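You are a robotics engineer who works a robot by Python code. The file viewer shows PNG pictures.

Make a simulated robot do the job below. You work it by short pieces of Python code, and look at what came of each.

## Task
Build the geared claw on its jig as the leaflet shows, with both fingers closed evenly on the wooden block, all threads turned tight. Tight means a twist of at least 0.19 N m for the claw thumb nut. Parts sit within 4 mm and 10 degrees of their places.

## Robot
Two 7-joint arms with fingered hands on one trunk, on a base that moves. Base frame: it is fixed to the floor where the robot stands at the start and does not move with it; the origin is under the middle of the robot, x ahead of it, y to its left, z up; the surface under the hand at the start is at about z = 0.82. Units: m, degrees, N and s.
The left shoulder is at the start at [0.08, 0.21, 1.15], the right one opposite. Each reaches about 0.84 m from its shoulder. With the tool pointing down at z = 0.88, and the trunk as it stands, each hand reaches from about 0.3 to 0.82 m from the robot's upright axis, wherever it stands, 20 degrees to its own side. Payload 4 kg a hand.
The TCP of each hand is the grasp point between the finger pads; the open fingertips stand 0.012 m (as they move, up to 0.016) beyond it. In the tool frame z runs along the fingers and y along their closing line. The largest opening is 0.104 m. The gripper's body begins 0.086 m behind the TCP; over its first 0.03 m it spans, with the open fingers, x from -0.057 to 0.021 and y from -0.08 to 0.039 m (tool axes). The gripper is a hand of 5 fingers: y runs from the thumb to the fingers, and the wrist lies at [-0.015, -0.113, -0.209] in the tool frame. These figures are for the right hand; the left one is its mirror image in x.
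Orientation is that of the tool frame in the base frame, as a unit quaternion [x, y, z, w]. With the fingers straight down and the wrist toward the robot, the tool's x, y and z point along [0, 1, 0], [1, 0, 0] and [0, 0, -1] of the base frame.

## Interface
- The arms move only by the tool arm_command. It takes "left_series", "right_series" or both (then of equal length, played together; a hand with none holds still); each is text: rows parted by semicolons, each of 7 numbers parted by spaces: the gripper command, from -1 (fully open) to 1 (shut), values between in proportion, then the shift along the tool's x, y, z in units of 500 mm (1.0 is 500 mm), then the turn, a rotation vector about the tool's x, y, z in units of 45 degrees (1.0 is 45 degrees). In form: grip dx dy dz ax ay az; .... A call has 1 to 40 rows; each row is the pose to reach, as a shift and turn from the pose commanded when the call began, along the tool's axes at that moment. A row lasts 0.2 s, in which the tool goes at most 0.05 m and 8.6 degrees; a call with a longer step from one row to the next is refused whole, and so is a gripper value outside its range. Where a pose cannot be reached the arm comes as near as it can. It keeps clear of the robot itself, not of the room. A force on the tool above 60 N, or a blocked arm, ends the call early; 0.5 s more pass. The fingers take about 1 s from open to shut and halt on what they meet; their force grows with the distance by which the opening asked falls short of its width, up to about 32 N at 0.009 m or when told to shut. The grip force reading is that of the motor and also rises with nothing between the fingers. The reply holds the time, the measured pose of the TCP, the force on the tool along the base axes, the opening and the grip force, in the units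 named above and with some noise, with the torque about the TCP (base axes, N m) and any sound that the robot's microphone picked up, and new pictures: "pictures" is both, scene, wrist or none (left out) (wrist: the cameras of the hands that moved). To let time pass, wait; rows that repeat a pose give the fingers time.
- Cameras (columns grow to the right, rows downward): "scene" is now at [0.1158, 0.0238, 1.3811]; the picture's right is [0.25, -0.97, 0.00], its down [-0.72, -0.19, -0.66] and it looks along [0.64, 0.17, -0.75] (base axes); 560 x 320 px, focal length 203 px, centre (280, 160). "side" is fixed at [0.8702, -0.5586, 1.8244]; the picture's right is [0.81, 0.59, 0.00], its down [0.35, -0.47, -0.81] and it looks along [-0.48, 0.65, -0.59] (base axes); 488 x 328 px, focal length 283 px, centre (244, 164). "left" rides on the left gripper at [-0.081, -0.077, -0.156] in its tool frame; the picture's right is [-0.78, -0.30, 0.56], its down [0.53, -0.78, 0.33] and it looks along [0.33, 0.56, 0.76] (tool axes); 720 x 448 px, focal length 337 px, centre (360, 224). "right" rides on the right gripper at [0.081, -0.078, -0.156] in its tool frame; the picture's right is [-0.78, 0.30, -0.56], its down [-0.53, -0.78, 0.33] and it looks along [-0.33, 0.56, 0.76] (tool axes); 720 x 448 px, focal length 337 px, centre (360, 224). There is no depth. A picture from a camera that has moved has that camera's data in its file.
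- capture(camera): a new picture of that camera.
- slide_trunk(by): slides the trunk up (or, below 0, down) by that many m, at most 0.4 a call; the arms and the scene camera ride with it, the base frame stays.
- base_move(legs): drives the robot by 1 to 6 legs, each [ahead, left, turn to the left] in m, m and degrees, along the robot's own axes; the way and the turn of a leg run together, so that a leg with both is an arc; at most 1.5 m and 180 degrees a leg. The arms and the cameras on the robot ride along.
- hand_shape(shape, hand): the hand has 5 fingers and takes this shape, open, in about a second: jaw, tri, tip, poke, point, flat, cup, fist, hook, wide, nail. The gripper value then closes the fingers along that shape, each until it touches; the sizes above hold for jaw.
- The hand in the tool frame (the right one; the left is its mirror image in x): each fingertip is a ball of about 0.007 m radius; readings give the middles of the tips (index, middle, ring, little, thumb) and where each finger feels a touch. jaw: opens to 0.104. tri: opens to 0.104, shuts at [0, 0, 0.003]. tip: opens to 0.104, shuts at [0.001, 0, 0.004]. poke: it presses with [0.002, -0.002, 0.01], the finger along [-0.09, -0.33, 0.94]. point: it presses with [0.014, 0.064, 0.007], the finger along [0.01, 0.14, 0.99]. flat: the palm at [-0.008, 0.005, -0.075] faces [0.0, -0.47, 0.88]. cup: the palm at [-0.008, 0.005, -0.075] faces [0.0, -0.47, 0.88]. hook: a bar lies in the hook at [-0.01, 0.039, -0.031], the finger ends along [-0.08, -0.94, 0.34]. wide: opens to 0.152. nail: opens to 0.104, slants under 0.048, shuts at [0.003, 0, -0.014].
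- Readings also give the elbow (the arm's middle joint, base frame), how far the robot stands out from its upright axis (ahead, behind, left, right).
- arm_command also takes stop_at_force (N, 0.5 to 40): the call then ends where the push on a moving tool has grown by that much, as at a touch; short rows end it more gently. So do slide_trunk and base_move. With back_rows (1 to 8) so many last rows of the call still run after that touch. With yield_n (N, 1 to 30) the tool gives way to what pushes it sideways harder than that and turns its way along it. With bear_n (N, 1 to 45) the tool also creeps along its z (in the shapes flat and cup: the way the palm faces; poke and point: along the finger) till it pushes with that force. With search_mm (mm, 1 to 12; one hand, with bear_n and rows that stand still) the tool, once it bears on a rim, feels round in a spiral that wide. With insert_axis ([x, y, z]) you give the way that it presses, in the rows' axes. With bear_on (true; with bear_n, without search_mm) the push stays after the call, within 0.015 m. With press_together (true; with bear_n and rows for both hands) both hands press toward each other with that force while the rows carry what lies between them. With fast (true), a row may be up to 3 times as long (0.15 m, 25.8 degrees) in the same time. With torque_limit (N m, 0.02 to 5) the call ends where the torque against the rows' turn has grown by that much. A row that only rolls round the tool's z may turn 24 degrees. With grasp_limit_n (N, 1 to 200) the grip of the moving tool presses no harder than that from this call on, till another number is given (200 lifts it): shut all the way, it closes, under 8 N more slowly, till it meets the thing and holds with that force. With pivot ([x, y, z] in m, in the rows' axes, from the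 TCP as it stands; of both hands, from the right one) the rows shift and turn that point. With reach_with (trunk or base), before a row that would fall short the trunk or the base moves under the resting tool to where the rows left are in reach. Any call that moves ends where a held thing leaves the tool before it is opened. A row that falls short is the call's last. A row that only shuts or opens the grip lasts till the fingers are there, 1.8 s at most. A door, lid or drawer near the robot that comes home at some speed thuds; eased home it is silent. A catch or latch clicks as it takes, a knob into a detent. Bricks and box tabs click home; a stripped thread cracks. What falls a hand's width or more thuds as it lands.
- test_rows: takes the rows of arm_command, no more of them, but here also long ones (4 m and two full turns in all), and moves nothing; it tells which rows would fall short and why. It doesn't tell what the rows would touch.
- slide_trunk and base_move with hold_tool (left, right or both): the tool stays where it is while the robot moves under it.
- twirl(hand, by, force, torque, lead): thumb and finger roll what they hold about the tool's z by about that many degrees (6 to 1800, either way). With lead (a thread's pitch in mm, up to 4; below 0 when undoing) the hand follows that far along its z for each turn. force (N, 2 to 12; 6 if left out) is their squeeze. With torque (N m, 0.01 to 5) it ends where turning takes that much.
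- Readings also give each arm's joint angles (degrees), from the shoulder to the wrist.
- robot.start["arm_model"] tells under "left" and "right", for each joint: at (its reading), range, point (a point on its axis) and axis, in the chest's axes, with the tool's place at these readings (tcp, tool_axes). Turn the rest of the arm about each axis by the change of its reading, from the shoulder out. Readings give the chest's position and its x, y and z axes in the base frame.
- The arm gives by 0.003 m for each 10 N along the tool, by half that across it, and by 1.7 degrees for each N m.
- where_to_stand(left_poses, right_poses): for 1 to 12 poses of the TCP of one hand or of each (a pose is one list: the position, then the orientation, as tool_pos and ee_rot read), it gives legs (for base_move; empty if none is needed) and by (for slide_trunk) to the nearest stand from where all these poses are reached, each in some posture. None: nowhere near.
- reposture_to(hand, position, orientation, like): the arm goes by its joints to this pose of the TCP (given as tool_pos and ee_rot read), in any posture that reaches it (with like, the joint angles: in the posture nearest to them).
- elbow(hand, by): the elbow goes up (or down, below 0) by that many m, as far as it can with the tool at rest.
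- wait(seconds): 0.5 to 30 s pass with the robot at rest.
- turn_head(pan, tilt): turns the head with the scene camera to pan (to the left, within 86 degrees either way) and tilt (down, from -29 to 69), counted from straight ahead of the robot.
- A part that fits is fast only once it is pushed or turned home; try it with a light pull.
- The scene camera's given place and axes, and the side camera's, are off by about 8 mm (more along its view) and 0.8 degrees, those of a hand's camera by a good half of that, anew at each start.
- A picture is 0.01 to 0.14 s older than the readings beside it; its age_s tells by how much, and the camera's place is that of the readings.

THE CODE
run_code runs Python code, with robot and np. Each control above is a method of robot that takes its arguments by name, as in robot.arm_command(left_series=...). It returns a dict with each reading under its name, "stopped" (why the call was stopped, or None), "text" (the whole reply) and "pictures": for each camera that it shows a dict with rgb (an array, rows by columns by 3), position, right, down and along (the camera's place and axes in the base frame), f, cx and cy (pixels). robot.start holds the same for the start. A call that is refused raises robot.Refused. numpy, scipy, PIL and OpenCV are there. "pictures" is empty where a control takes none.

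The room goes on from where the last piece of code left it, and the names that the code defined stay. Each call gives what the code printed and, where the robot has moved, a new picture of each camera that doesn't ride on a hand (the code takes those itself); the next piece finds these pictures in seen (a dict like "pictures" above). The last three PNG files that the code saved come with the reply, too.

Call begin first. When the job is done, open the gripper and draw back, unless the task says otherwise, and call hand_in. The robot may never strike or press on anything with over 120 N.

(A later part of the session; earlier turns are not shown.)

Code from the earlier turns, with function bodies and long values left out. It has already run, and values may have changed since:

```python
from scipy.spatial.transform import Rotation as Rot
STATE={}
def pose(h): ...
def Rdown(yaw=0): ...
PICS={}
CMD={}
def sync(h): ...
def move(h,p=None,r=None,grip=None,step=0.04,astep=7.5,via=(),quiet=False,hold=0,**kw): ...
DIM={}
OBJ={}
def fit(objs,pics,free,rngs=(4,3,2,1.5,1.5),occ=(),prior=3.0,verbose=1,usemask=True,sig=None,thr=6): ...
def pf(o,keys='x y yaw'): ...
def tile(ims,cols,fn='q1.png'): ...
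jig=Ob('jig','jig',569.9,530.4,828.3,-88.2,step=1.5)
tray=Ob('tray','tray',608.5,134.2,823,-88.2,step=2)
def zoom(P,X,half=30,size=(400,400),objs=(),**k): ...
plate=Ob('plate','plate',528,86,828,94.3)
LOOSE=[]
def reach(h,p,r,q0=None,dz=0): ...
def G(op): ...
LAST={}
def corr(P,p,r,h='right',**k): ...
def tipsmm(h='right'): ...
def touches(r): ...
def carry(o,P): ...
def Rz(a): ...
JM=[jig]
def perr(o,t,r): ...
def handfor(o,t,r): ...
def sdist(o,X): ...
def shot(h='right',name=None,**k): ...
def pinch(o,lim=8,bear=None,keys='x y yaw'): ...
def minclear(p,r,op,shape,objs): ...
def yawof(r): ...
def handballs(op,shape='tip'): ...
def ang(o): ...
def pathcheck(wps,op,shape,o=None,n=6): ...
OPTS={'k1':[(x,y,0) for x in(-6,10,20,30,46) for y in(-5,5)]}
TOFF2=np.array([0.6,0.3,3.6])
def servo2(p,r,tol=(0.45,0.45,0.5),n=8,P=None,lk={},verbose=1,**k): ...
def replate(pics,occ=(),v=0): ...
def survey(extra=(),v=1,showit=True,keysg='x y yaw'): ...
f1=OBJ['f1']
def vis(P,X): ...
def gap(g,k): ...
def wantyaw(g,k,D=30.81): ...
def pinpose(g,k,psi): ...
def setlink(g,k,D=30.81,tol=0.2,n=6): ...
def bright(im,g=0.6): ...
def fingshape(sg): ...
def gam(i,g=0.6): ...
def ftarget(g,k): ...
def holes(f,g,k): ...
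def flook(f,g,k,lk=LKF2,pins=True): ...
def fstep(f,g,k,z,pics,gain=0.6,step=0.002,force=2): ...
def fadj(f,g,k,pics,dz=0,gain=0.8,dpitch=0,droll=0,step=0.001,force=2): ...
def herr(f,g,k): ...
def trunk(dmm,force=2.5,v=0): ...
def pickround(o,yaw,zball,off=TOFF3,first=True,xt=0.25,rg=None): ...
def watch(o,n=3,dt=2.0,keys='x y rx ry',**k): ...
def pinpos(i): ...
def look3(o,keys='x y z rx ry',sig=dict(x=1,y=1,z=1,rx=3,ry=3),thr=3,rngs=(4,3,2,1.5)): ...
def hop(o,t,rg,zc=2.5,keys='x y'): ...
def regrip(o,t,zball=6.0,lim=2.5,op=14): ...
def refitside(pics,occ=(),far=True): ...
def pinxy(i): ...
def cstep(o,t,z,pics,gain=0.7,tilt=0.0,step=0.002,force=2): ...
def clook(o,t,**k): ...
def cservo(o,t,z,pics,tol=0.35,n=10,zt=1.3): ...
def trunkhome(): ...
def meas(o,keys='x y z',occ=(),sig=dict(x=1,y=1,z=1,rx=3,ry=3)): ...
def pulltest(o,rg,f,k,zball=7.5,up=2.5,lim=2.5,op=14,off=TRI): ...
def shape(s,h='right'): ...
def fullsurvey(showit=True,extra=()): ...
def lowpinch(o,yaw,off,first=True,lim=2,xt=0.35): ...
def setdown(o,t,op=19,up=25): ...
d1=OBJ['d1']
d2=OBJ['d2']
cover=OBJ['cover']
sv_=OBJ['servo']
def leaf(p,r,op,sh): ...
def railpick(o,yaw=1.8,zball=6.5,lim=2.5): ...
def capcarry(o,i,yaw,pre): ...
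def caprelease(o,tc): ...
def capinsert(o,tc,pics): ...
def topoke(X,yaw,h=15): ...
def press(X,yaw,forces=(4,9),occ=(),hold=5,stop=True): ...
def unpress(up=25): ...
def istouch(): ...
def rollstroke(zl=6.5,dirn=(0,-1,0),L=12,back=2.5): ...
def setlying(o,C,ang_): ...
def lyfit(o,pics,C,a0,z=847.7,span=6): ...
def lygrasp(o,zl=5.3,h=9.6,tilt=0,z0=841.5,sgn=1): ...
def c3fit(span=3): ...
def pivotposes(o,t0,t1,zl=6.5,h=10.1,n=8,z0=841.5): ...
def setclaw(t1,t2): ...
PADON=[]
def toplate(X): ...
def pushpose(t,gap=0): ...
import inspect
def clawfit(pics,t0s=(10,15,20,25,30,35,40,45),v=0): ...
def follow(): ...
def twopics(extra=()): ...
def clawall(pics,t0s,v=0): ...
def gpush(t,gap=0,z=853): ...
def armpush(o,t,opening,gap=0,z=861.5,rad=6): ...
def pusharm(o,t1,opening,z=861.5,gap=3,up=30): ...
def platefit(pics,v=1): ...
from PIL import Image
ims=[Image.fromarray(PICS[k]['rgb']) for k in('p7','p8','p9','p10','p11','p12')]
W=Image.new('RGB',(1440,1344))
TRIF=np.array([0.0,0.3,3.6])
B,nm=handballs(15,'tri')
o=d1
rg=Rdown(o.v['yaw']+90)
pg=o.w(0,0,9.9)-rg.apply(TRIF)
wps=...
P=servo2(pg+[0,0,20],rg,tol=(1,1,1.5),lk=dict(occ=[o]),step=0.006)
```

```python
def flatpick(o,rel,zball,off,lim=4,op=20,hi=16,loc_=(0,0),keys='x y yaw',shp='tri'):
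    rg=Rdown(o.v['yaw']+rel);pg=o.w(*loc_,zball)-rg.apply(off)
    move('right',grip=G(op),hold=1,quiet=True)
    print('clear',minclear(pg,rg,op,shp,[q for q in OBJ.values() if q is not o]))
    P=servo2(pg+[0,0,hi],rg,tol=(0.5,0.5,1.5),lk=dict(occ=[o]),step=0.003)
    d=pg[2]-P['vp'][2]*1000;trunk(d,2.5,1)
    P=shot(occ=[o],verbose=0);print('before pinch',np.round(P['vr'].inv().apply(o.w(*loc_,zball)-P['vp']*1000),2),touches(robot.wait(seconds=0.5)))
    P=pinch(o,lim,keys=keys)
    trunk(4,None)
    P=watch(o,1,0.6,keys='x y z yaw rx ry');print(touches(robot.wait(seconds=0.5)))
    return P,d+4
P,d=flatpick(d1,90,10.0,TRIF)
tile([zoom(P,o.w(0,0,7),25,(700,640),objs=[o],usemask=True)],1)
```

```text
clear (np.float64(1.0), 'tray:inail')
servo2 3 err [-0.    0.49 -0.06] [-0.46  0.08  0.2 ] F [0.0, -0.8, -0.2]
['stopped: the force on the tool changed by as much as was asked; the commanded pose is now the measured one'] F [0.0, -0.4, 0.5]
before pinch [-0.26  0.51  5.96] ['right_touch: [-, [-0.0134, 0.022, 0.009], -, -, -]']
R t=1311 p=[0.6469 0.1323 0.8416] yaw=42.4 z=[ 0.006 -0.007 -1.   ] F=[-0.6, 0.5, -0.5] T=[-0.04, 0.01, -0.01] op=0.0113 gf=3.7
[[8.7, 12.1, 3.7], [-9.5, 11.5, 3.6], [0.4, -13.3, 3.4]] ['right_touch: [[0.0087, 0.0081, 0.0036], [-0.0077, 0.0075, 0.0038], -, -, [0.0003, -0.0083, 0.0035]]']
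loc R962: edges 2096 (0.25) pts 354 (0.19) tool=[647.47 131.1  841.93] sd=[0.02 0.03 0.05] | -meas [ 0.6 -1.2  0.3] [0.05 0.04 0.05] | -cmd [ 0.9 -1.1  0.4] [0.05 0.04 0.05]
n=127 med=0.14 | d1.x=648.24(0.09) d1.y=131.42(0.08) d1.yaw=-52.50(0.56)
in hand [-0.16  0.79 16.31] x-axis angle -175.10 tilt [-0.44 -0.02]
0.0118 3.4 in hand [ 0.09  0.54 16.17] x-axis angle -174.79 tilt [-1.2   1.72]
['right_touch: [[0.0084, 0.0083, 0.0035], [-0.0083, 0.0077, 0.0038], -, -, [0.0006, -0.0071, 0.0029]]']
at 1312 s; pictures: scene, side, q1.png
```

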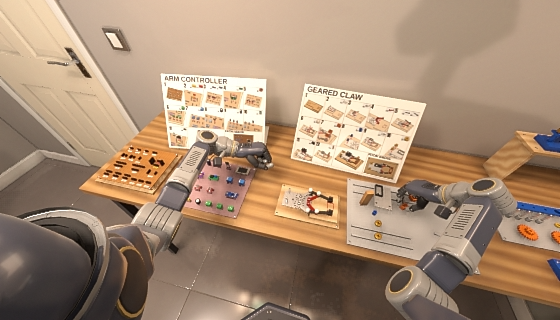

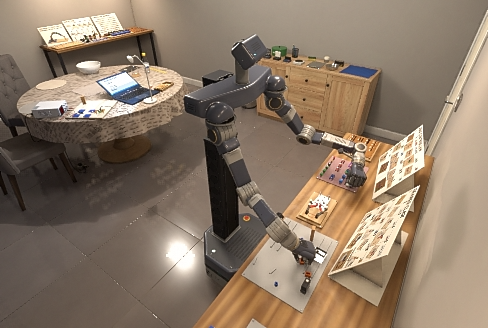

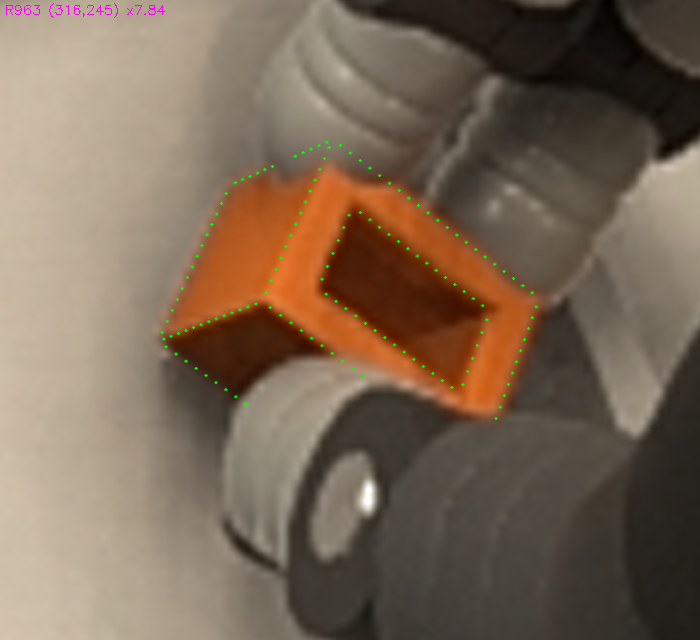

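```python
_hb2=handballs
def handballs(op,shape='tip'):
    B,nm=_hb2(op,shape)
    if shape=='tri':
        u=(op-11)/46.4;yi=12.5+23.5*u;x0=-8.5
        E=[(x0+x,yi+3,11.3,1.8) for x in(-2.5,2.5)]+[(x0,yi+6,7,2),(x0-3,yi+5,8,2)]
        return np.vstack([B,E]),nm+['mnail']*4
    return B,nm
move('right',CMD['right'][0]+[-0.013,0,0],step=0.005,hold=1,quiet=True)
P=watch(o,1,0.5,keys='x y z yaw rx ry');print(o.v)
dz=825.5-o.v['z'];trunk(dz,None,1)
move('right',grip=G(20),hold=2,quiet=True)
P=shot(occ=[o],verbose=0);o.v.update(z=825.5,rx=0,ry=0);fit([o],[P],pf(o,'x y yaw'),thr=3,rngs=(3,2,1.5));print(np.round(P['vr'].inv().apply(o.w(0,0,0)-P['vp']*1000),2))
d2_=(o.v['z']+10+3.6)-P['vp'][2]*1000;trunk(d2_,2.5,1)
P=pinch(o,4,keys='x y yaw')
trunk(4,None)
P=watch(o,2,1.0,keys='x y z yaw rx ry');print(touches(robot.wait(seconds=0.5)))
tile([zoom(P,o.w(0,0,7),25,(700,640),objs=[o],usemask=True)],1)
```

```text
0.0118 3.4 in hand [ 0.2   0.54 16.18] x-axis angle -175.01 tilt [-1.49  1.81]
{'x': 635.157204084898, 'y': 131.2212029884647, 'z': 829.1886953382857, 'yaw': -52.59251330605929, 'rx': -0.4466522928459303, 'ry': 2.046235027329894}
[] F [0.0, 0.0, 0.0]
n=162 med=0.15 | d1.x=635.44(0.07) d1.y=131.94(0.07) d1.yaw=-51.55(0.45)
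[-0.06  0.76 16.02]
[] F [0.2, 0.2, 0.3]
R t=1318 p=[0.6346 0.132  0.839 ] yaw=42.4 z=[ 0.006 -0.007 -1.   ] F=[-0.1, 0.8, 0.0] T=[0.01, -0.02, 0.02] op=0.0122 gf=4.0
[[7.5, 12.4, 4.4], [-8.1, 13.4, 3.7], [0.0, -14.0, 3.0]] ['right_touch: [[0.0086, 0.0083, 0.0042], [-0.0081, 0.0065, 0.004], -, -, [0.0005, -0.0075, 0.0024]]']
loc R966: edges 2148 (0.17) pts 346 (0.21) tool=[634.61 131.34 839.31] sd=[0.02 0.03 0.06] | -meas [ 0.  -0.7  0.3] [0.06 0.02 0.02] | -cmd [ 1.  -0.9 -0.1] [0.06 0.02 0.02]
n=147 med=0.14 | d1.x=635.15(0.08) d1.y=131.77(0.07) d1.yaw=-47.86(0.50)
in hand [ 0.06  0.69 13.81] x-axis angle -179.76 tilt [-0.46  0.  ]
0.0121 4.1 in hand [ 0.24  0.22 13.82] x-axis angle -179.29 tilt [-1.08  2.1 ]
0.0121 3.8 in hand [ 0.2   0.17 13.82] x-axis angle -178.98 tilt [-0.89  2.23]
['right_touch: [[0.0094, 0.0082, 0.0033], [-0.0094, 0.0068, 0.0046], -, -, [-0.0003, -0.0077, 0.0028]]']
at 1322 s; pictures: scene, side, q1.png
```

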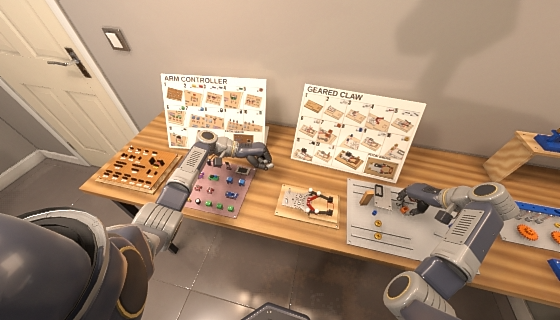

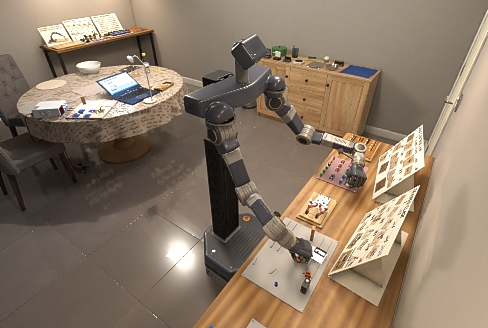

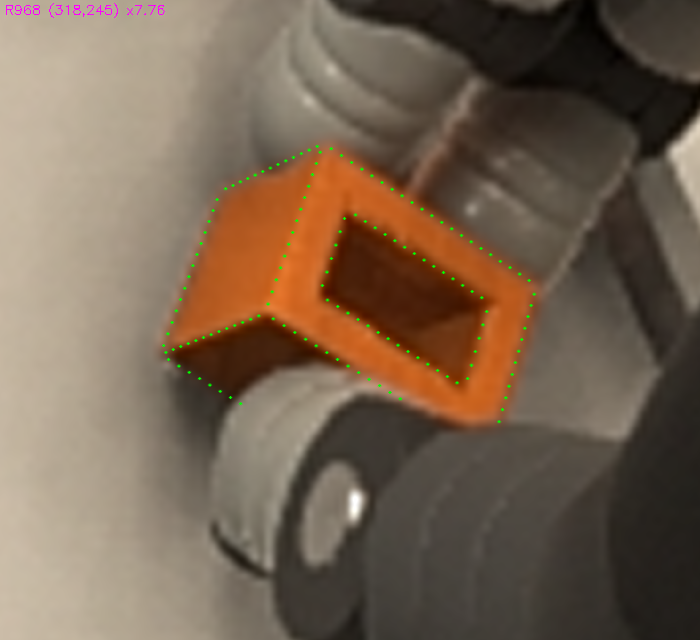

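```python
print(trunkhome())
def padtarget(f):
    sg=1 if f is f1 else -1;D=DIM['fingP']
    X=f.w(D['cx'],sg*D['cy'],D['bz1']);Xt=f.w(D['cx'],sg*D['cy'],D['tz'])
    return np.array([Xt[0],Xt[1],X[2]]),Rz(f.v['yaw']+sg*D['a'])
t,rT=padtarget(f1);print(t,rT.as_rotvec(degrees=True))
pk,rg=handfor(o,t,rT);print(np.round(pk,1),yawof(rg),minclear(pk,rg,15,'tri',JM),minclear(pk,rg,22,'tri',JM))
p0=pose('right')[0]*1000;r0=CMD['right'][1]
wps=[(p0,r0),([p0[0]-5,p0[1],880],r0),([560,170,890],Rdown(25)),([543,260,895],Rdown(10)),([560,340,905],rg),(pk+[0,0,32],rg)]
pathcheck(wps,15,'tri',o)
for j,(p,r_) in enumerate(wps[1:]):
    res=move('right',np.array(p)/1000,r_,step=0.008 if j==0 else 0.018,astep=5,quiet=True,hold=1 if j==len(wps)-2 else 0);print(STATE['right_opening'],end=' ')
def padlook(o,f,refit=True,sig=dict(x=0.7,y=0.7,z=0.6,yaw=2,rx=1.5,ry=1.5),rngs=(3,2,1.5)):
    mv=[q for q in JM if q not in(jig,plate)]
    P=shot(occ=[o]+mv,verbose=0,marks=[jig,tray,plate]);carry(o,P);Q=shot('left',occ=[o]+mv,verbose=0,marks=[jig,tray,plate])
    LAST['fit']=fit([o],[P,Q],pf(o,'x y z yaw rx ry'),rngs=rngs,occ=JM,verbose=0,thr=3,sig=sig)
    if refit: fit([f],[P,Q],pf(f,'x y yaw'),rngs=(2,1.5,1.5),occ=[q for q in JM if q is not f]+[o],verbose=0,thr=3,sig=dict(x=0.5,y=0.5,yaw=1))
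    tt,Rm=o.T();o.held=(P['vr'].inv().apply(tt-P['vp']*1000),P['vr'].inv()*Rot.from_matrix(Rm))
    t,rT=padtarget(f);e,a=perr(o,t,rT)
    print('err',np.round(e,2),np.round(a,1),'tgt',np.round(t[:2],2),'held',np.round(o.held[0],2),'F',STATE['right_force'],'fit',LAST['fit'] and (LAST['fit'][0],round(float(LAST['fit'][1]),2)))
    return [P,Q]
pics=padlook(o,f1,rngs=(4,3,2,1.5));pics=padlook(o,f1)
def padshow(pics,o,f,half=28): X=padtarget(f)[0]+[0,0,14];tile([zoom(Q,X,half,(780,700),objs=[o,f],occ=JM+[o],usemask=True) for Q in pics],2)
padshow(pics,o,f1,36)
```

```text
12.00000000000001
[596.6014 381.797  853.7325] [  0.       0.     -89.0265]
[595.9 381.8 867.5] 1.9897924267899112 (np.float64(4.0), 'f1:index') (np.float64(7.5), 'f1:index')
[629. 131. 880.] 42 hand (np.float64(17.5), 'tray:inail') part (np.float64(16.5), 'tray')
[560 170 890] 25 hand (np.float64(36.6), 'cover:inail') part (np.float64(39.6), 'cover')
[543 260 895] 10 hand (np.float64(40.2), 'block:index') part (np.float64(40.7), 'n1')
[560 340 905] 2 hand (np.float64(34.7), 'block:middle') part (np.float64(31.8), 'f2')
[596. 382. 900.] 2 hand (np.float64(21.3), 'f1:inail') part (np.float64(18.2), 'f1')
0.0123 0.0123 0.0123 0.0123 0.0123 err [ 0.76  0.18 32.09] [-0.1 -1.7  0.2] tgt [596.59 381.72] held [ 0.33 -0.45 13.45] F [0.4, -0.2, -0.3] fit (304, 0.22)
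err [ 0.76  0.17 32.13] [-0.3 -1.8  0.1] tgt [596.59 381.72] held [ 0.31 -0.44 13.43] F [0.4, -0.2, -0.3] fit (304, 0.21)
at 1330 s; pictures: scene, side, q1.png
```

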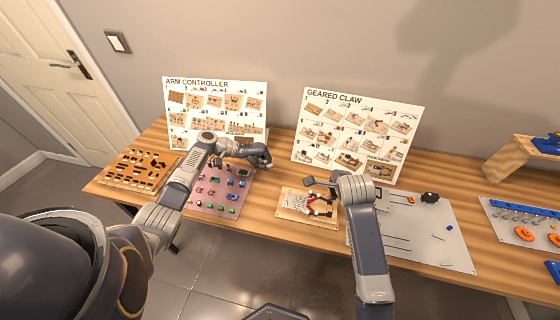

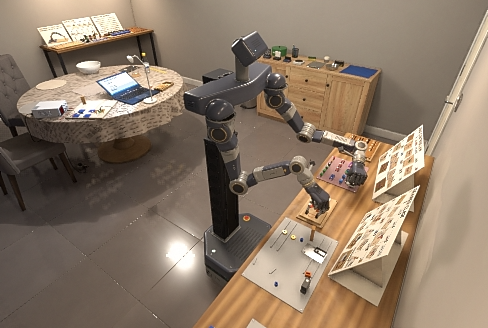

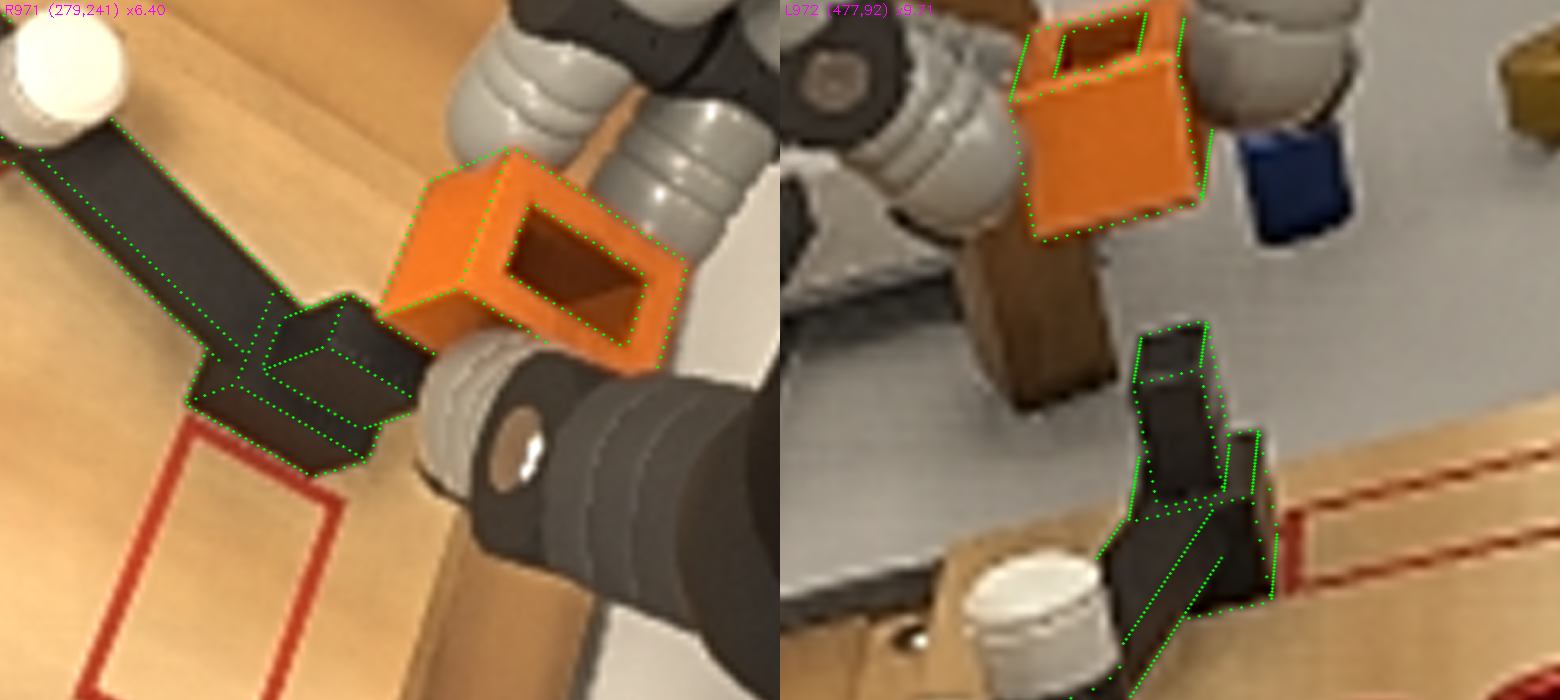

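```python
def gservo(o,tf,lookf,z,pics,tol=0.3,atol=1.0,n=12,zt=1.0,force=2):
    for i in range(n):
        t,rT=tf();e,a=perr(o,t,rT);m=np.abs(e[:2]).max()
        if m<tol and abs(e[2]-z)<zt and np.abs(a).max()<atol: break
        gn=1.0 if m>1.5 else 0.5;ga=0 if np.abs(a).max()<atol*0.7 else (1.0 if np.abs(a).max()>2 else 0.7)
        tt=t+(1-gn)*e;tt[2]=t[2]+(z if abs(e[2]-z)>zt*0.6 else e[2])
        res=corr(pics[0],*handfor(o,tt,Rot.from_rotvec(np.radians(a)*(1-ga))*rT),step=0.002 if abs(e[2]-z)<5 else 0.004,stop_at_force=force)
        if res.get('stopped'): print('STOP',res['stopped'])
        pics=lookf()
    return pics
tf=lambda:padtarget(f1);lf=lambda:padlook(d1,f1)
pics=gservo(o,tf,lf,19,pics,tol=1.0,n=2)
pics=gservo(o,tf,lf,15.8,pics)
padshow(pics,o,f1)
```

```text
err [-0.29 -0.33 19.57] [ 0.2 -0.9  0.1] tgt [596.6 381.7] held [ 0.44 -0.51 13.23] F [-0.2, -0.5, -0.1] fit (311, 0.23)
err [ 0.26 -1.96 15.52] [ 0.1 -1.3  0.8] tgt [596.55 381.7 ] held [ 0.19 -0.39 13.34] F [-1.5, 0.3, 0.0] fit (295, 0.27)
err [-0.45 -0.02 14.24] [-0.5 -0.7  0.6] tgt [596.57 381.62] held [-0.04 -0.18 13.7 ] F [-0.3, 0.2, -0.9] fit (294, 0.2)
err [-0.16  0.37 16.77] [ 0.2  0.8 -0.4] tgt [596.58 381.67] held [ 0.2  -0.23 13.45] F [-0.4, 0.2, -0.2] fit (297, 0.19)
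err [ 0.03  0.87 15.67] [-0.5  0.6  0. ] tgt [596.55 381.63] held [ 0.18 -0.28 13.45] F [0.2, 0.5, 0.5] fit (314, 0.21)
err [ 0.04  0.99 15.86] [-0.5  0.6  0.1] tgt [596.55 381.6 ] held [ 0.19 -0.33 13.44] F [-0.2, 0.2, -0.1] fit (314, 0.2)
err [ 0.5   0.04 15.56] [-0.5  0.4  0.1] tgt [596.56 381.63] held [ 0.21 -0.32 13.38] F [-0.1, 0.4, 0.5] fit (313, 0.18)
err [-0.4   0.28 16.29] [-0.5  0.4 -0. ] tgt [596.56 381.63] held [ 0.25 -0.37 13.29] F [-0.6, -0.1, -0.5] fit (293, 0.2)
err [-0.41  0.17 16.12] [-0.6  0.6 -0.1] tgt [596.56 381.64] held [ 0.2  -0.36 13.35] F [-0.2, -0.1, -0.7] fit (294, 0.2)
err [ 1.02 -0.07 16.59] [-0.4  0.6 -0. ] tgt [596.57 381.68] held [ 0.21 -0.32 13.38] F [0.8, -0.2, 0.3] fit (309, 0.2)
err [-0.09  0.32 16.06] [-0.2  0.5 -0.1] tgt [596.57 381.62] held [ 0.29 -0.37 13.29] F [-0.3, 0.8, 1.6] fit (298, 0.22)
err [ 0.26 -0.08 15.53] [-0.3  0.5  0.1] tgt [596.56 381.63] held [ 0.23 -0.34 13.37] F [0.0, 0.0, 0.1] fit (298, 0.21)
at 1339 s; pictures: scene, side, q1.png
```

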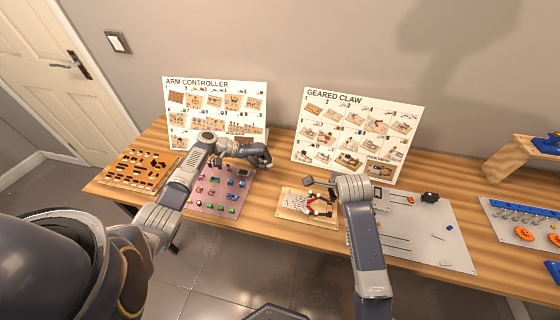

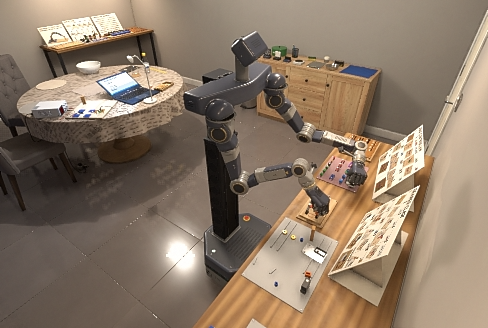

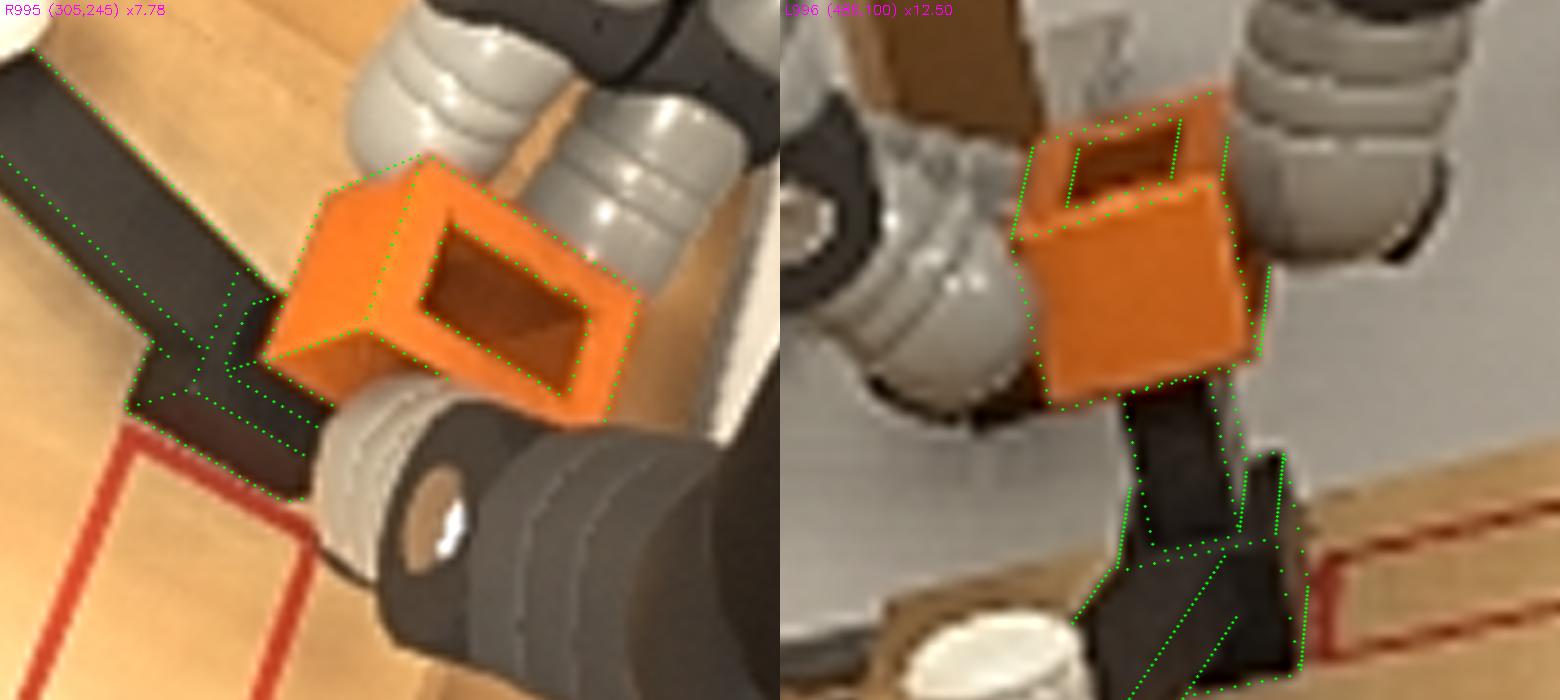

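```python
def ginsert(o,tf,lookf,zs,force=2.0,slip=0.9):
    h0=o.held[0].copy();pics=None
    for z in zs:
        e,a=perr(o,*tf());dz=z-e[2]
        if dz>-0.4: continue
        r=trunk(dz,force,1);pics=lookf()
        if r.get('stopped') or abs(o.held[0][2]-h0[2])>slip: print('halt');return pics,False
    return pics,True
pics,ok=ginsert(o,tf,lf,(11.5,7,3,0.8))
padshow(pics,o,f1)
```

```text
[] F [0.4, 0.2, -0.6]
err [ 0.31 -0.2  12.11] [-0.3  0.6 -0.1] tgt [596.72 381.21] held [ 0.22 -0.33 13.42] F [0.4, 0.2, -0.6] fit (313, 0.2)
[] F [0.4, 0.0, -0.2]
err [0.48 0.05 6.71] [-0.3  1.   0.3] tgt [596.22 380.89] held [ 0.15 -0.33 13.52] F [0.4, 0.0, -0.2] fit (305, 0.19)
[] F [-0.2, -0.1, 0.7]
err [0.32 0.01 3.17] [-0.2  0.9  0.4] tgt [596.29 381.44] held [ 0.25 -0.41 13.29] F [-0.2, -0.1, 0.7] fit (295, 0.21)
[] F [-0.1, 0.1, 0.3]
err [ 0.16 -0.09  0.55] [-0.4  0.9 -0.2] tgt [596.7  381.19] held [ 0.25 -0.47 13.21] F [-0.1, 0.1, 0.3] fit (297, 0.23)
at 1343 s; pictures: scene, side, q1.png
```

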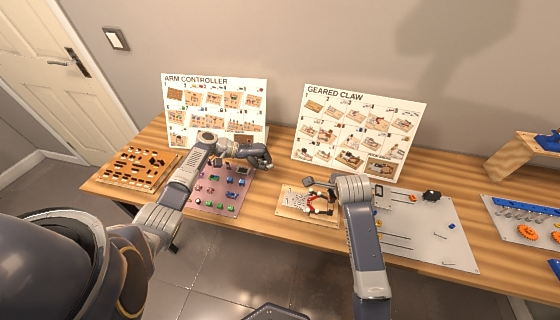

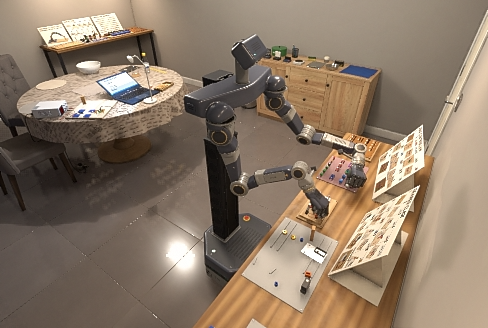

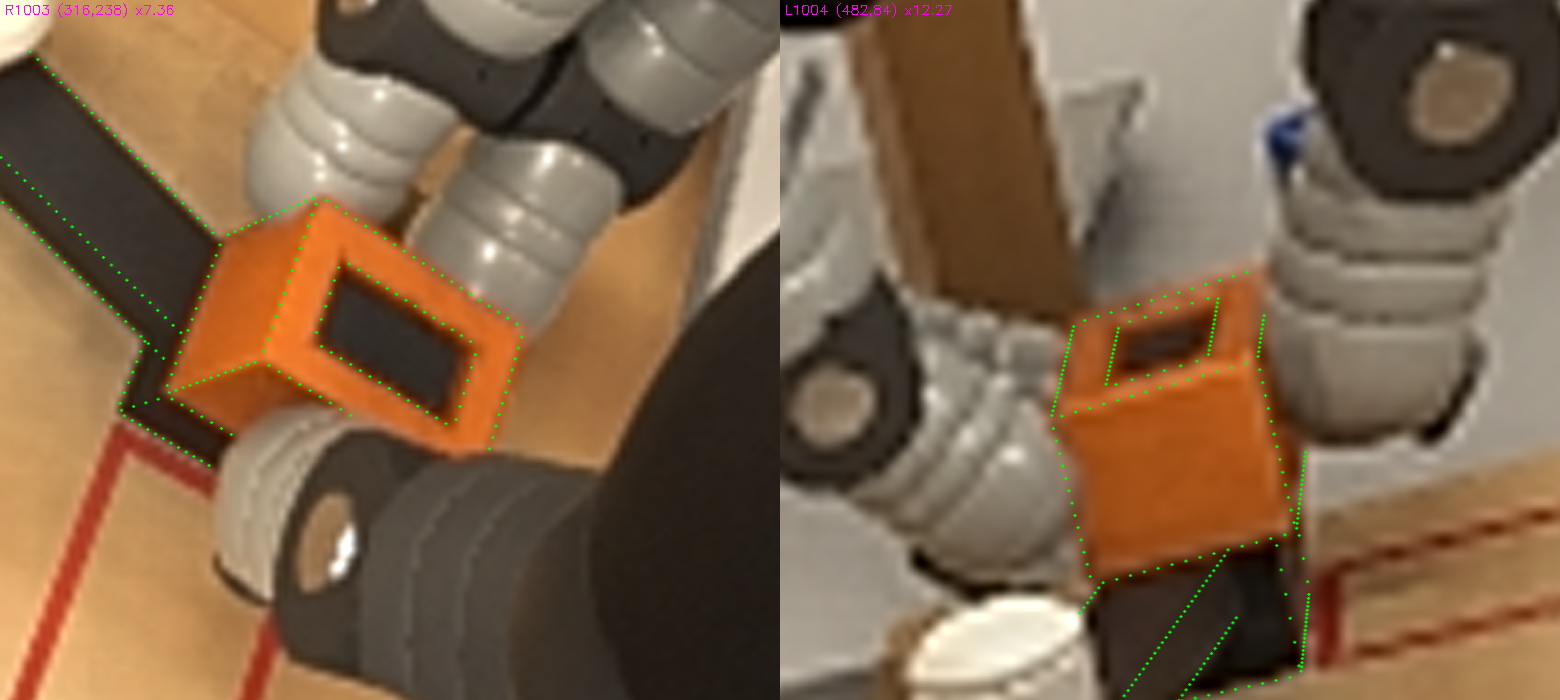

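```python
r=move('right',grip=1,hold=3,grasp_limit_n=14);print(touches(r))
pics=lf()
for F in (4,9,11):
    r=move('right',hold=5,bear_n=F,quiet=True);sync('right');print(F,r['right_force'],r.get('right_mean force'),touches(r))
    pics=lf()
    if 'snap' in r['text'] or 'click' in r['text'] or o.held[0][2]<10.5: break
padshow(pics,o,f1)
```

```text
R t=1344 p=[0.5983 0.3811 0.8675] yaw=1.5 z=[-0.008 -0.017 -1.   ] F=[0.1, 0.0, -0.3] T=[0.03, 0.03, 0.0] op=0.0099 gf=14.0
['right_touch: [[0.0093, 0.0086, 0.0044], [-0.0089, 0.0076, 0.0043], -, -, [-0.0002, -0.0073, 0.0028]]']
err [0.23 0.17 0.73] [-0.5  1.2 -0.9] tgt [597.06 381.09] held [ 0.54 -0.06 13.05] F [0.1, 0.0, -0.3] fit (286, 0.18)
  >> heard: snap
4 [-0.8, 0.0, 4.2] [-0.37, -0.35, 3.35] ['right_touch: [[0.0092, 0.0074, 0.0026], [-0.0099, 0.0072, 0.004], -, -, [0.0006, -0.0075, 0.0031]]', 'heard: snap']
err [0.19 0.03 0.51] [-0.6  0.4 -0.8] tgt [597.11 381.44] held [ 0.44 -0.07 12.67] F [-0.8, 0.0, 4.2] fit (293, 0.23)
at 1345 s; pictures: scene, side, q1.png
```

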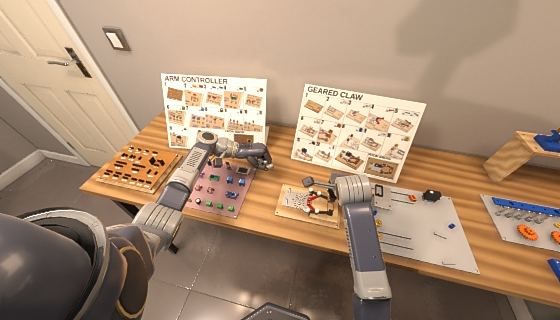

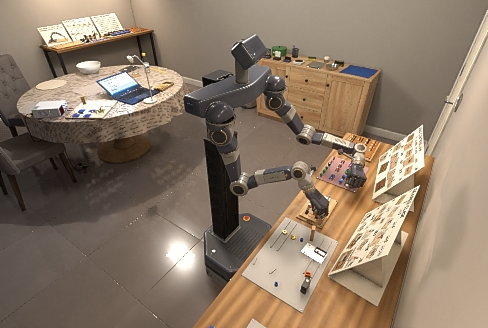

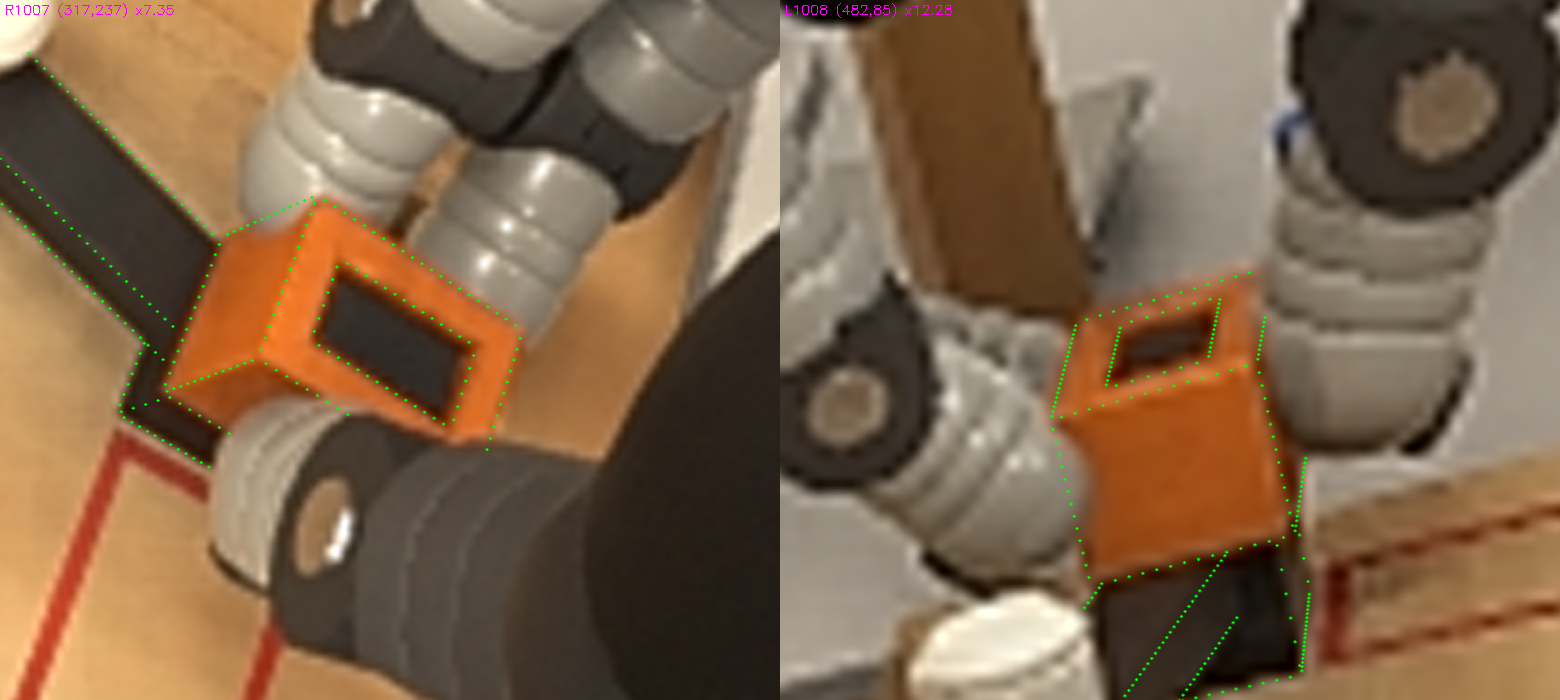

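```python
move('right',CMD['right'][0]+[0,0,0.0006],hold=1,quiet=True)
move('right',grip=G(22),hold=2,quiet=True);print(trunkhome())
move('right',CMD['right'][0]+[0,0,0.025],step=0.006,hold=1,quiet=True)
JM.append(d1);PADON.append((d1,f1))
pics=meas(d1,'x y z yaw');print(np.round(perr(d1,*padtarget(f1))[0],2))
o=d2;others=[q for q in OBJ.values() if q not in(o,tray)]
for shp,off in (('tip',np.array(TOFF2)),('tri',TRIF)):
  for lean in (0,-15,-25,15,25):
    for tilt in (0,8,-8):
      rg=Rdown(o.v['yaw']-90)*Rot.from_euler('y',lean,degrees=True)*Rot.from_euler('x',tilt,degrees=True)
      for zb in (10.5,):
        pg=o.w(0,0,zb)-rg.apply(off)
        print(shp,lean,tilt,minclear(pg,rg,19,shp,others),minclear(pg,rg,19,shp,[tray]),minclear(pg+[0,0,15],rg,19,shp,others),leaf(pg,rg,19,shp),reach('right',pg/1000,rg))
```

```text
15.000000000000014
n=347 med=0.19 | d1.x=597.25(0.07) d1.y=381.60(0.11) d1.z=854.25(0.15) d1.yaw=-89.55(0.44)
[0.14 0.16 0.51]
tip 0 0 (np.float64(-3.5), 'servo:index') (np.float64(1.4), 'tray:inail') (np.float64(1.6), 'servo:index') 40.0 49
tip 0 8 (np.float64(-7.9), 'servo:index') (np.float64(-1.2), 'tray:inail') (np.float64(-2.8), 'servo:index') 39.1 47
tip 0 -8 (np.float64(-0.6), 'servo:index') (np.float64(-1.2), 'tray:tnail') (np.float64(4.8), 'servo:index') 41.0 50
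tip -15 0 (np.float64(-2.7), 'servo:index') (np.float64(1.1), 'tray:tnail') (np.float64(2.7), 'servo:index') 17.2 30
tip -15 8 (np.float64(-5.9), 'servo:index') (np.float64(-1.3), 'tray:inail') (np.float64(-1.4), 'servo:index') 12.1 24
tip -15 -8 (np.float64(0.1), 'servo:index') (np.float64(-1.4), 'tray:tnail') (np.float64(6.1), 'servo:index') 21.0 34
tip -25 0 (np.float64(-2.1), 'servo:index') (np.float64(0.1), 'tray:tnail') (np.float64(3.2), 'servo:index') -11.2 -1
tip -25 8 (np.float64(-5.6), 'servo:index') (np.float64(-1.0), 'tray:inail') (np.float64(-1.4), 'servo:index') -17.8 -1
tip -25 -8 (np.float64(0.4), 'servo:index') (np.float64(-1.2), 'tray:tnail') (np.float64(6.9), 'servo:index') -5.4 12
tip 15 0 (np.float64(-4.8), 'servo:index') (np.float64(0.9), 'tray:inail') (np.float64(0.2), 'servo:index') 38.8 54
tip 15 8 (np.float64(-10.3), 'servo:index') (np.float64(-1.6), 'tray:inail') (np.float64(-4.2), 'servo:index') 37.4 50
tip 15 -8 (np.float64(-1.8), 'servo:index') (np.float64(-1.7), 'tray:tnail') (np.float64(3.0), 'servo:index') 40.4 56
tip 25 0 (np.float64(-4.8), 'servo:index') (np.float64(0.8), 'tray:inail') (np.float64(-0.7), 'servo:index') 38.3 59
tip 25 8 (np.float64(-6.7), 'servo:index') (np.float64(-1.5), 'tray:inail') (np.float64(-5.3), 'servo:index') 36.6 54
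tip 25 -8 (np.float64(-2.0), 'servo:index') (np.float64(-1.7), 'tray:tnail') (np.float64(2.6), 'servo:index') 40.2 62
tri 0 0 (np.float64(-3.8), 'servo:middle') (np.float64(1.4), 'tray:inail') (np.float64(-0.1), 'servo:middle') 32.7 49
tri 0 8 (np.float64(-6.7), 'servo:middle') (np.float64(-1.2), 'tray:inail') (np.float64(-4.3), 'servo:middle') 31.8 47
tri 0 -8 (np.float64(-0.1), 'servo:middle') (np.float64(-1.2), 'tray:tnail') (np.float64(3.1), 'servo:middle') 33.8 50
tri -15 0 (np.float64(-4.0), 'servo:middle') (np.float64(-1.1), 'tray:inail') (np.float64(0.2), 'servo:middle') 16.7 30
tri -15 8 (np.float64(-9.0), 'servo:middle') (np.float64(-2.4), 'tray:inail') (np.float64(-3.6), 'servo:middle') 11.6 24
tri -15 -8 (np.float64(-0.3), 'servo:middle') (np.float64(-1.6), 'tray:tnail') (np.float64(3.7), 'servo:middle') 20.4 33
tri -25 0 (np.float64(-3.6), 'servo:middle') (np.float64(-2.5), 'tray:inail') (np.float64(1.2), 'servo:middle') -11.7 -1
tri -25 8 (np.float64(-7.5), 'servo:middle') (np.float64(-2.7), 'tray:inail') (np.float64(-2.5), 'servo:middle') -18.3 -1
tri -25 -8 (np.float64(0.6), 'servo:middle') (np.float64(-1.5), 'tray:tnail') (np.float64(4.5), 'servo:middle') -6.0 11
tri 15 0 (np.float64(-2.6), 'servo:index') (np.float64(-1.1), 'tray:mnail') (np.float64(2.0), 'servo:middle') 33.0 54
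tri 15 8 (np.float64(-8.6), 'servo:index') (np.float64(-2.4), 'tray:mnail') (np.float64(-1.7), 'servo:index') 31.6 50
tri 15 -8 (np.float64(1.4), 'servo:index') (np.float64(-1.6), 'tray:tnail') (np.float64(4.7), 'servo:middle') 34.6 56
tri 25 0 (np.float64(-4.1), 'servo:index') (np.float64(-2.5), 'tray:mnail') (np.float64(1.6), 'servo:index') 33.6 59
tri 25 8 (np.float64(-9.3), 'servo:index') (np.float64(-2.7), 'tray:mnail') (np.float64(-2.5), 'servo:index') 32.0 54
tri 25 -8 (np.float64(0.3), 'servo:index') (np.float64(-1.5), 'tray:tnail') (np.float64(4.8), 'servo:index') 35.5 62
at 1350 s; pictures: scene, side
```

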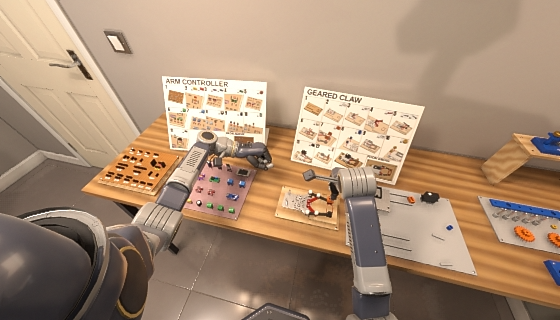

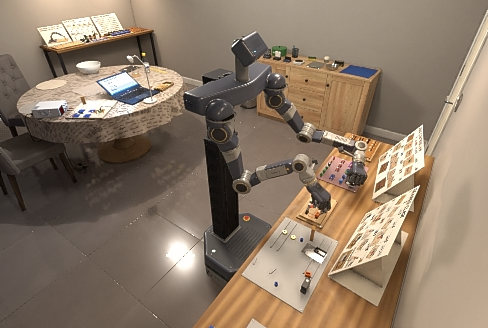

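```python
wps=[(pose('right')[0]*1000,CMD['right'][1]),([560,340,925],Rdown(0)),([545,250,930],Rdown(-15)),([590,160,930],Rdown(-55))]
pathcheck(wps,22,'tri')
for j,(p,r_) in enumerate(wps[1:]): move('right',np.array(p)/1000,r_,step=0.025,quiet=True)
r=shape('tip');r=shape('point');r=robot.wait(seconds=1);STATE.update({k_:v_ for k_,v_ in r.items() if k_.startswith(('left','right'))})
print(r['right_fingertips'])
PT=np.array(r['right_fingertips'][0])*1000
rg=Rdown(-88)*Rot.from_euler('x',-0,degrees=True)
Bp=np.array([693.5,75.0,833.8]);pg=Bp-rg.apply(PT);print(pg,reach('right',pg/1000,rg),leaf(pg,rg,60,'tri'))
print(np.round(pg+rg.apply(np.array(r['right_fingertips'])*1000),1))
```

```text
[560 340 925] 0 hand (np.float64(27.0), 'd1:inail') part (99, '')
[545 250 930] -15 hand (np.float64(44.2), 'block:middle') part (99, '')
[590 160 930] -55 hand (np.float64(52.3), 'block:index') part (99, '')
[[0.0143, 0.0582, 0.0038], [-0.0101, -0.0064, -0.057], [-0.0237, -0.01, -0.0625], [-0.0373, -0.0097, -0.0667], [0.0176, 0.0296, -0.0273]]
[677.1776 132.6655 837.6   ] 41 50.7
[[693.5  75.  833.8]
 [666.9 138.7 894.6]
 [653.1 141.8 900.1]
 [639.6 141.1 904.3]
 [695.8 103.7 864.9]]
at 1358 s; pictures: scene, side
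```

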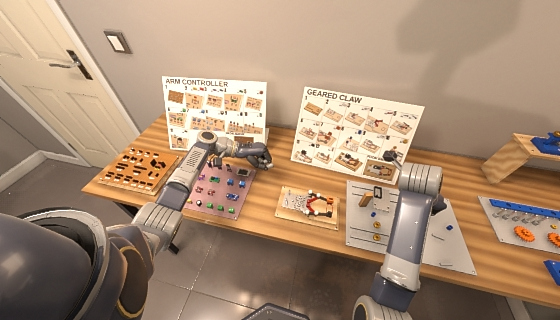

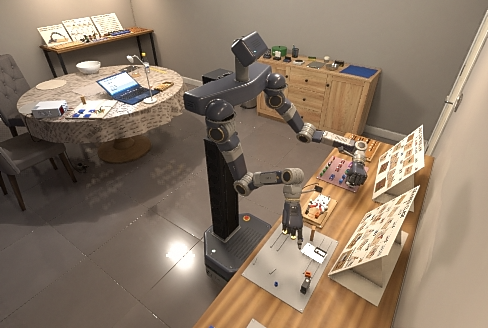

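```python
move('right',(pg+[0,5,60])/1000,rg,grip=-1,step=0.02,hold=2,quiet=True)
print(STATE['right_fingertips']);PT=np.array(STATE['right_fingertips'][0])*1000
pg=Bp-rg.apply(PT)
P=servo2(pg+[0,0,35],rg,tol=(1,1,1.5),lk=dict(occ=[o]),step=0.006)
print(STATE['right_fingertips'][0])
fit([o],[P],pf(o,'x y yaw'),thr=3,rngs=(3,2,1.5),occ=[q for q in LOOSE if q is not o])
tile([zoom(P,o.w(0,0,20),50,(700,640),objs=[o,sv_]),Image.fromarray(P['rgb'])],2)
```

```text
[[0.0131, 0.0589, 0.0031], [-0.0101, -0.0064, -0.057], [-0.0237, -0.01, -0.0625], [-0.0373, -0.0097, -0.0667], [0.0176, 0.0296, -0.0273]]
servo2 1 err [0.59 0.24 0.64] [ 0.09 -0.11 -0.27] F [1.1, -0.5, 0.3]
[0.0131, 0.0589, 0.0031]
n=181 med=0.18 | d2.x=694.20(0.09) d2.y=94.36(0.08) d2.yaw=19.27(0.54)
Traceback (most recent call last):
  File "code252", line 8, in <module>
    tile([zoom(P,o.w(0,0,20),50,(700,640),objs=[o,sv_]),Image.fromarray(P['rgb'])],2)
    ~~~~^^^^^^^^^^^^^^^^^^^^^^^^^^^^^^^^^^^^^^^^^^^^^^^^^^^^^^^^^^^^^^^^^^^^^^^^^^^^^
ValueError: all the input array dimensions except for the concatenation axis must match exactly, but along dimension 0, the array at index 0 has size 640 and the array at index 1 has size 448
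at 1362 s; pictures: scene, side
```

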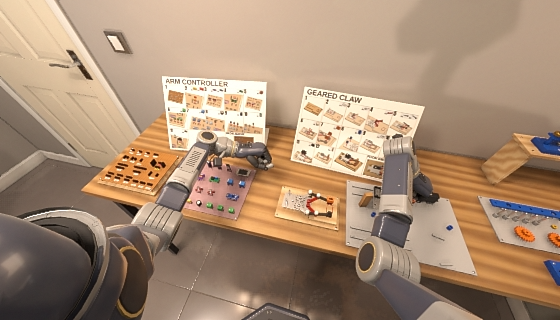

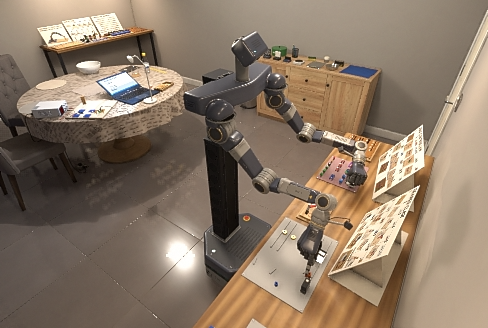

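```python
tile([zoom(P,o.w(0,-15,20),50,(700,640),objs=[o,sv_]),zoom(P,o.w(0,0,20),130,(700,640))],2)
Xs=np.array([Bp+[0,0,z] for z in(0,10,20,30,40)]);print(sdist(sv_,Xs),sdist(o,Xs),sdist(tray,Xs))
```

```text
[17.6893 13.5533 14.9773 19.6434 20.284 ] [10.5375 11.256  17.4883 26.1721 35.5545] [ 8.7154 18.7154 28.7154 38.5547 47.2291]
at 1362 s; pictures: q1.png
```

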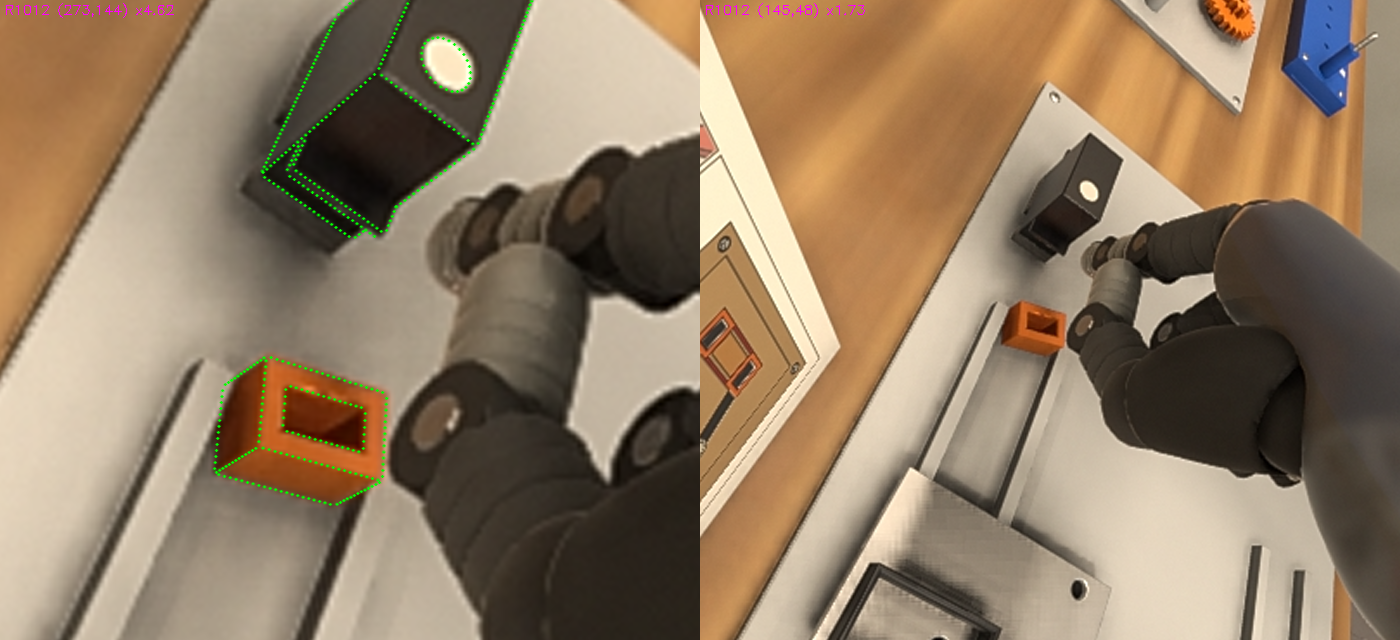

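```python
d=pg[2]+0.8-P['vp'][2]*1000
r=trunk(d,2.0,1);w=robot.wait(seconds=0.5);print(touches(w))
P=shot(occ=[o],verbose=0);print(np.round(P['vp']*1000-pg,2))
if not r.get('stopped') and not touches(w):
    for dy in (0.009,0.008):
        r=move('right',CMD['right'][0]+[-0.0002,dy,0],step=0.0015,stop_at_force=3,hold=1,quiet=True);print(r['right_force'],touches(r),r.get('stopped'))
        P=shot(occ=[o],verbose=0);ball=P['vp']*1000+P['vr'].apply(PT);o.v.update(y=max(o.v['y'],ball[1]+15.5))
        fit([o],[P],pf(o,'x y yaw'),thr=3,rngs=(5,4,3,2,1.5),occ=[q for q in LOOSE if q is not o]);print(np.round(ball,1))
tile([zoom(P,o.w(0,0,10),40,(700,640),objs=[o,sv_])],1)
```

```text
[] F [0.0, -0.5, 0.0]
[]
[0.17 0.03 0.84]
[-0.5, -1.0, -0.7] [] None
n=137 med=0.42 | d2.x=692.78(0.13) d2.y=101.64(0.14) d2.yaw=15.79(0.97)
[692.6  83.8 833.5]
[0.1, -0.8, 0.0] [] None
n=135 med=0.47 | d2.x=692.18(0.15) d2.y=109.16(0.15) d2.yaw=16.68(1.04)
[692.8  92.3 834.7]
at 1369 s; pictures: scene, side, q1.png
```

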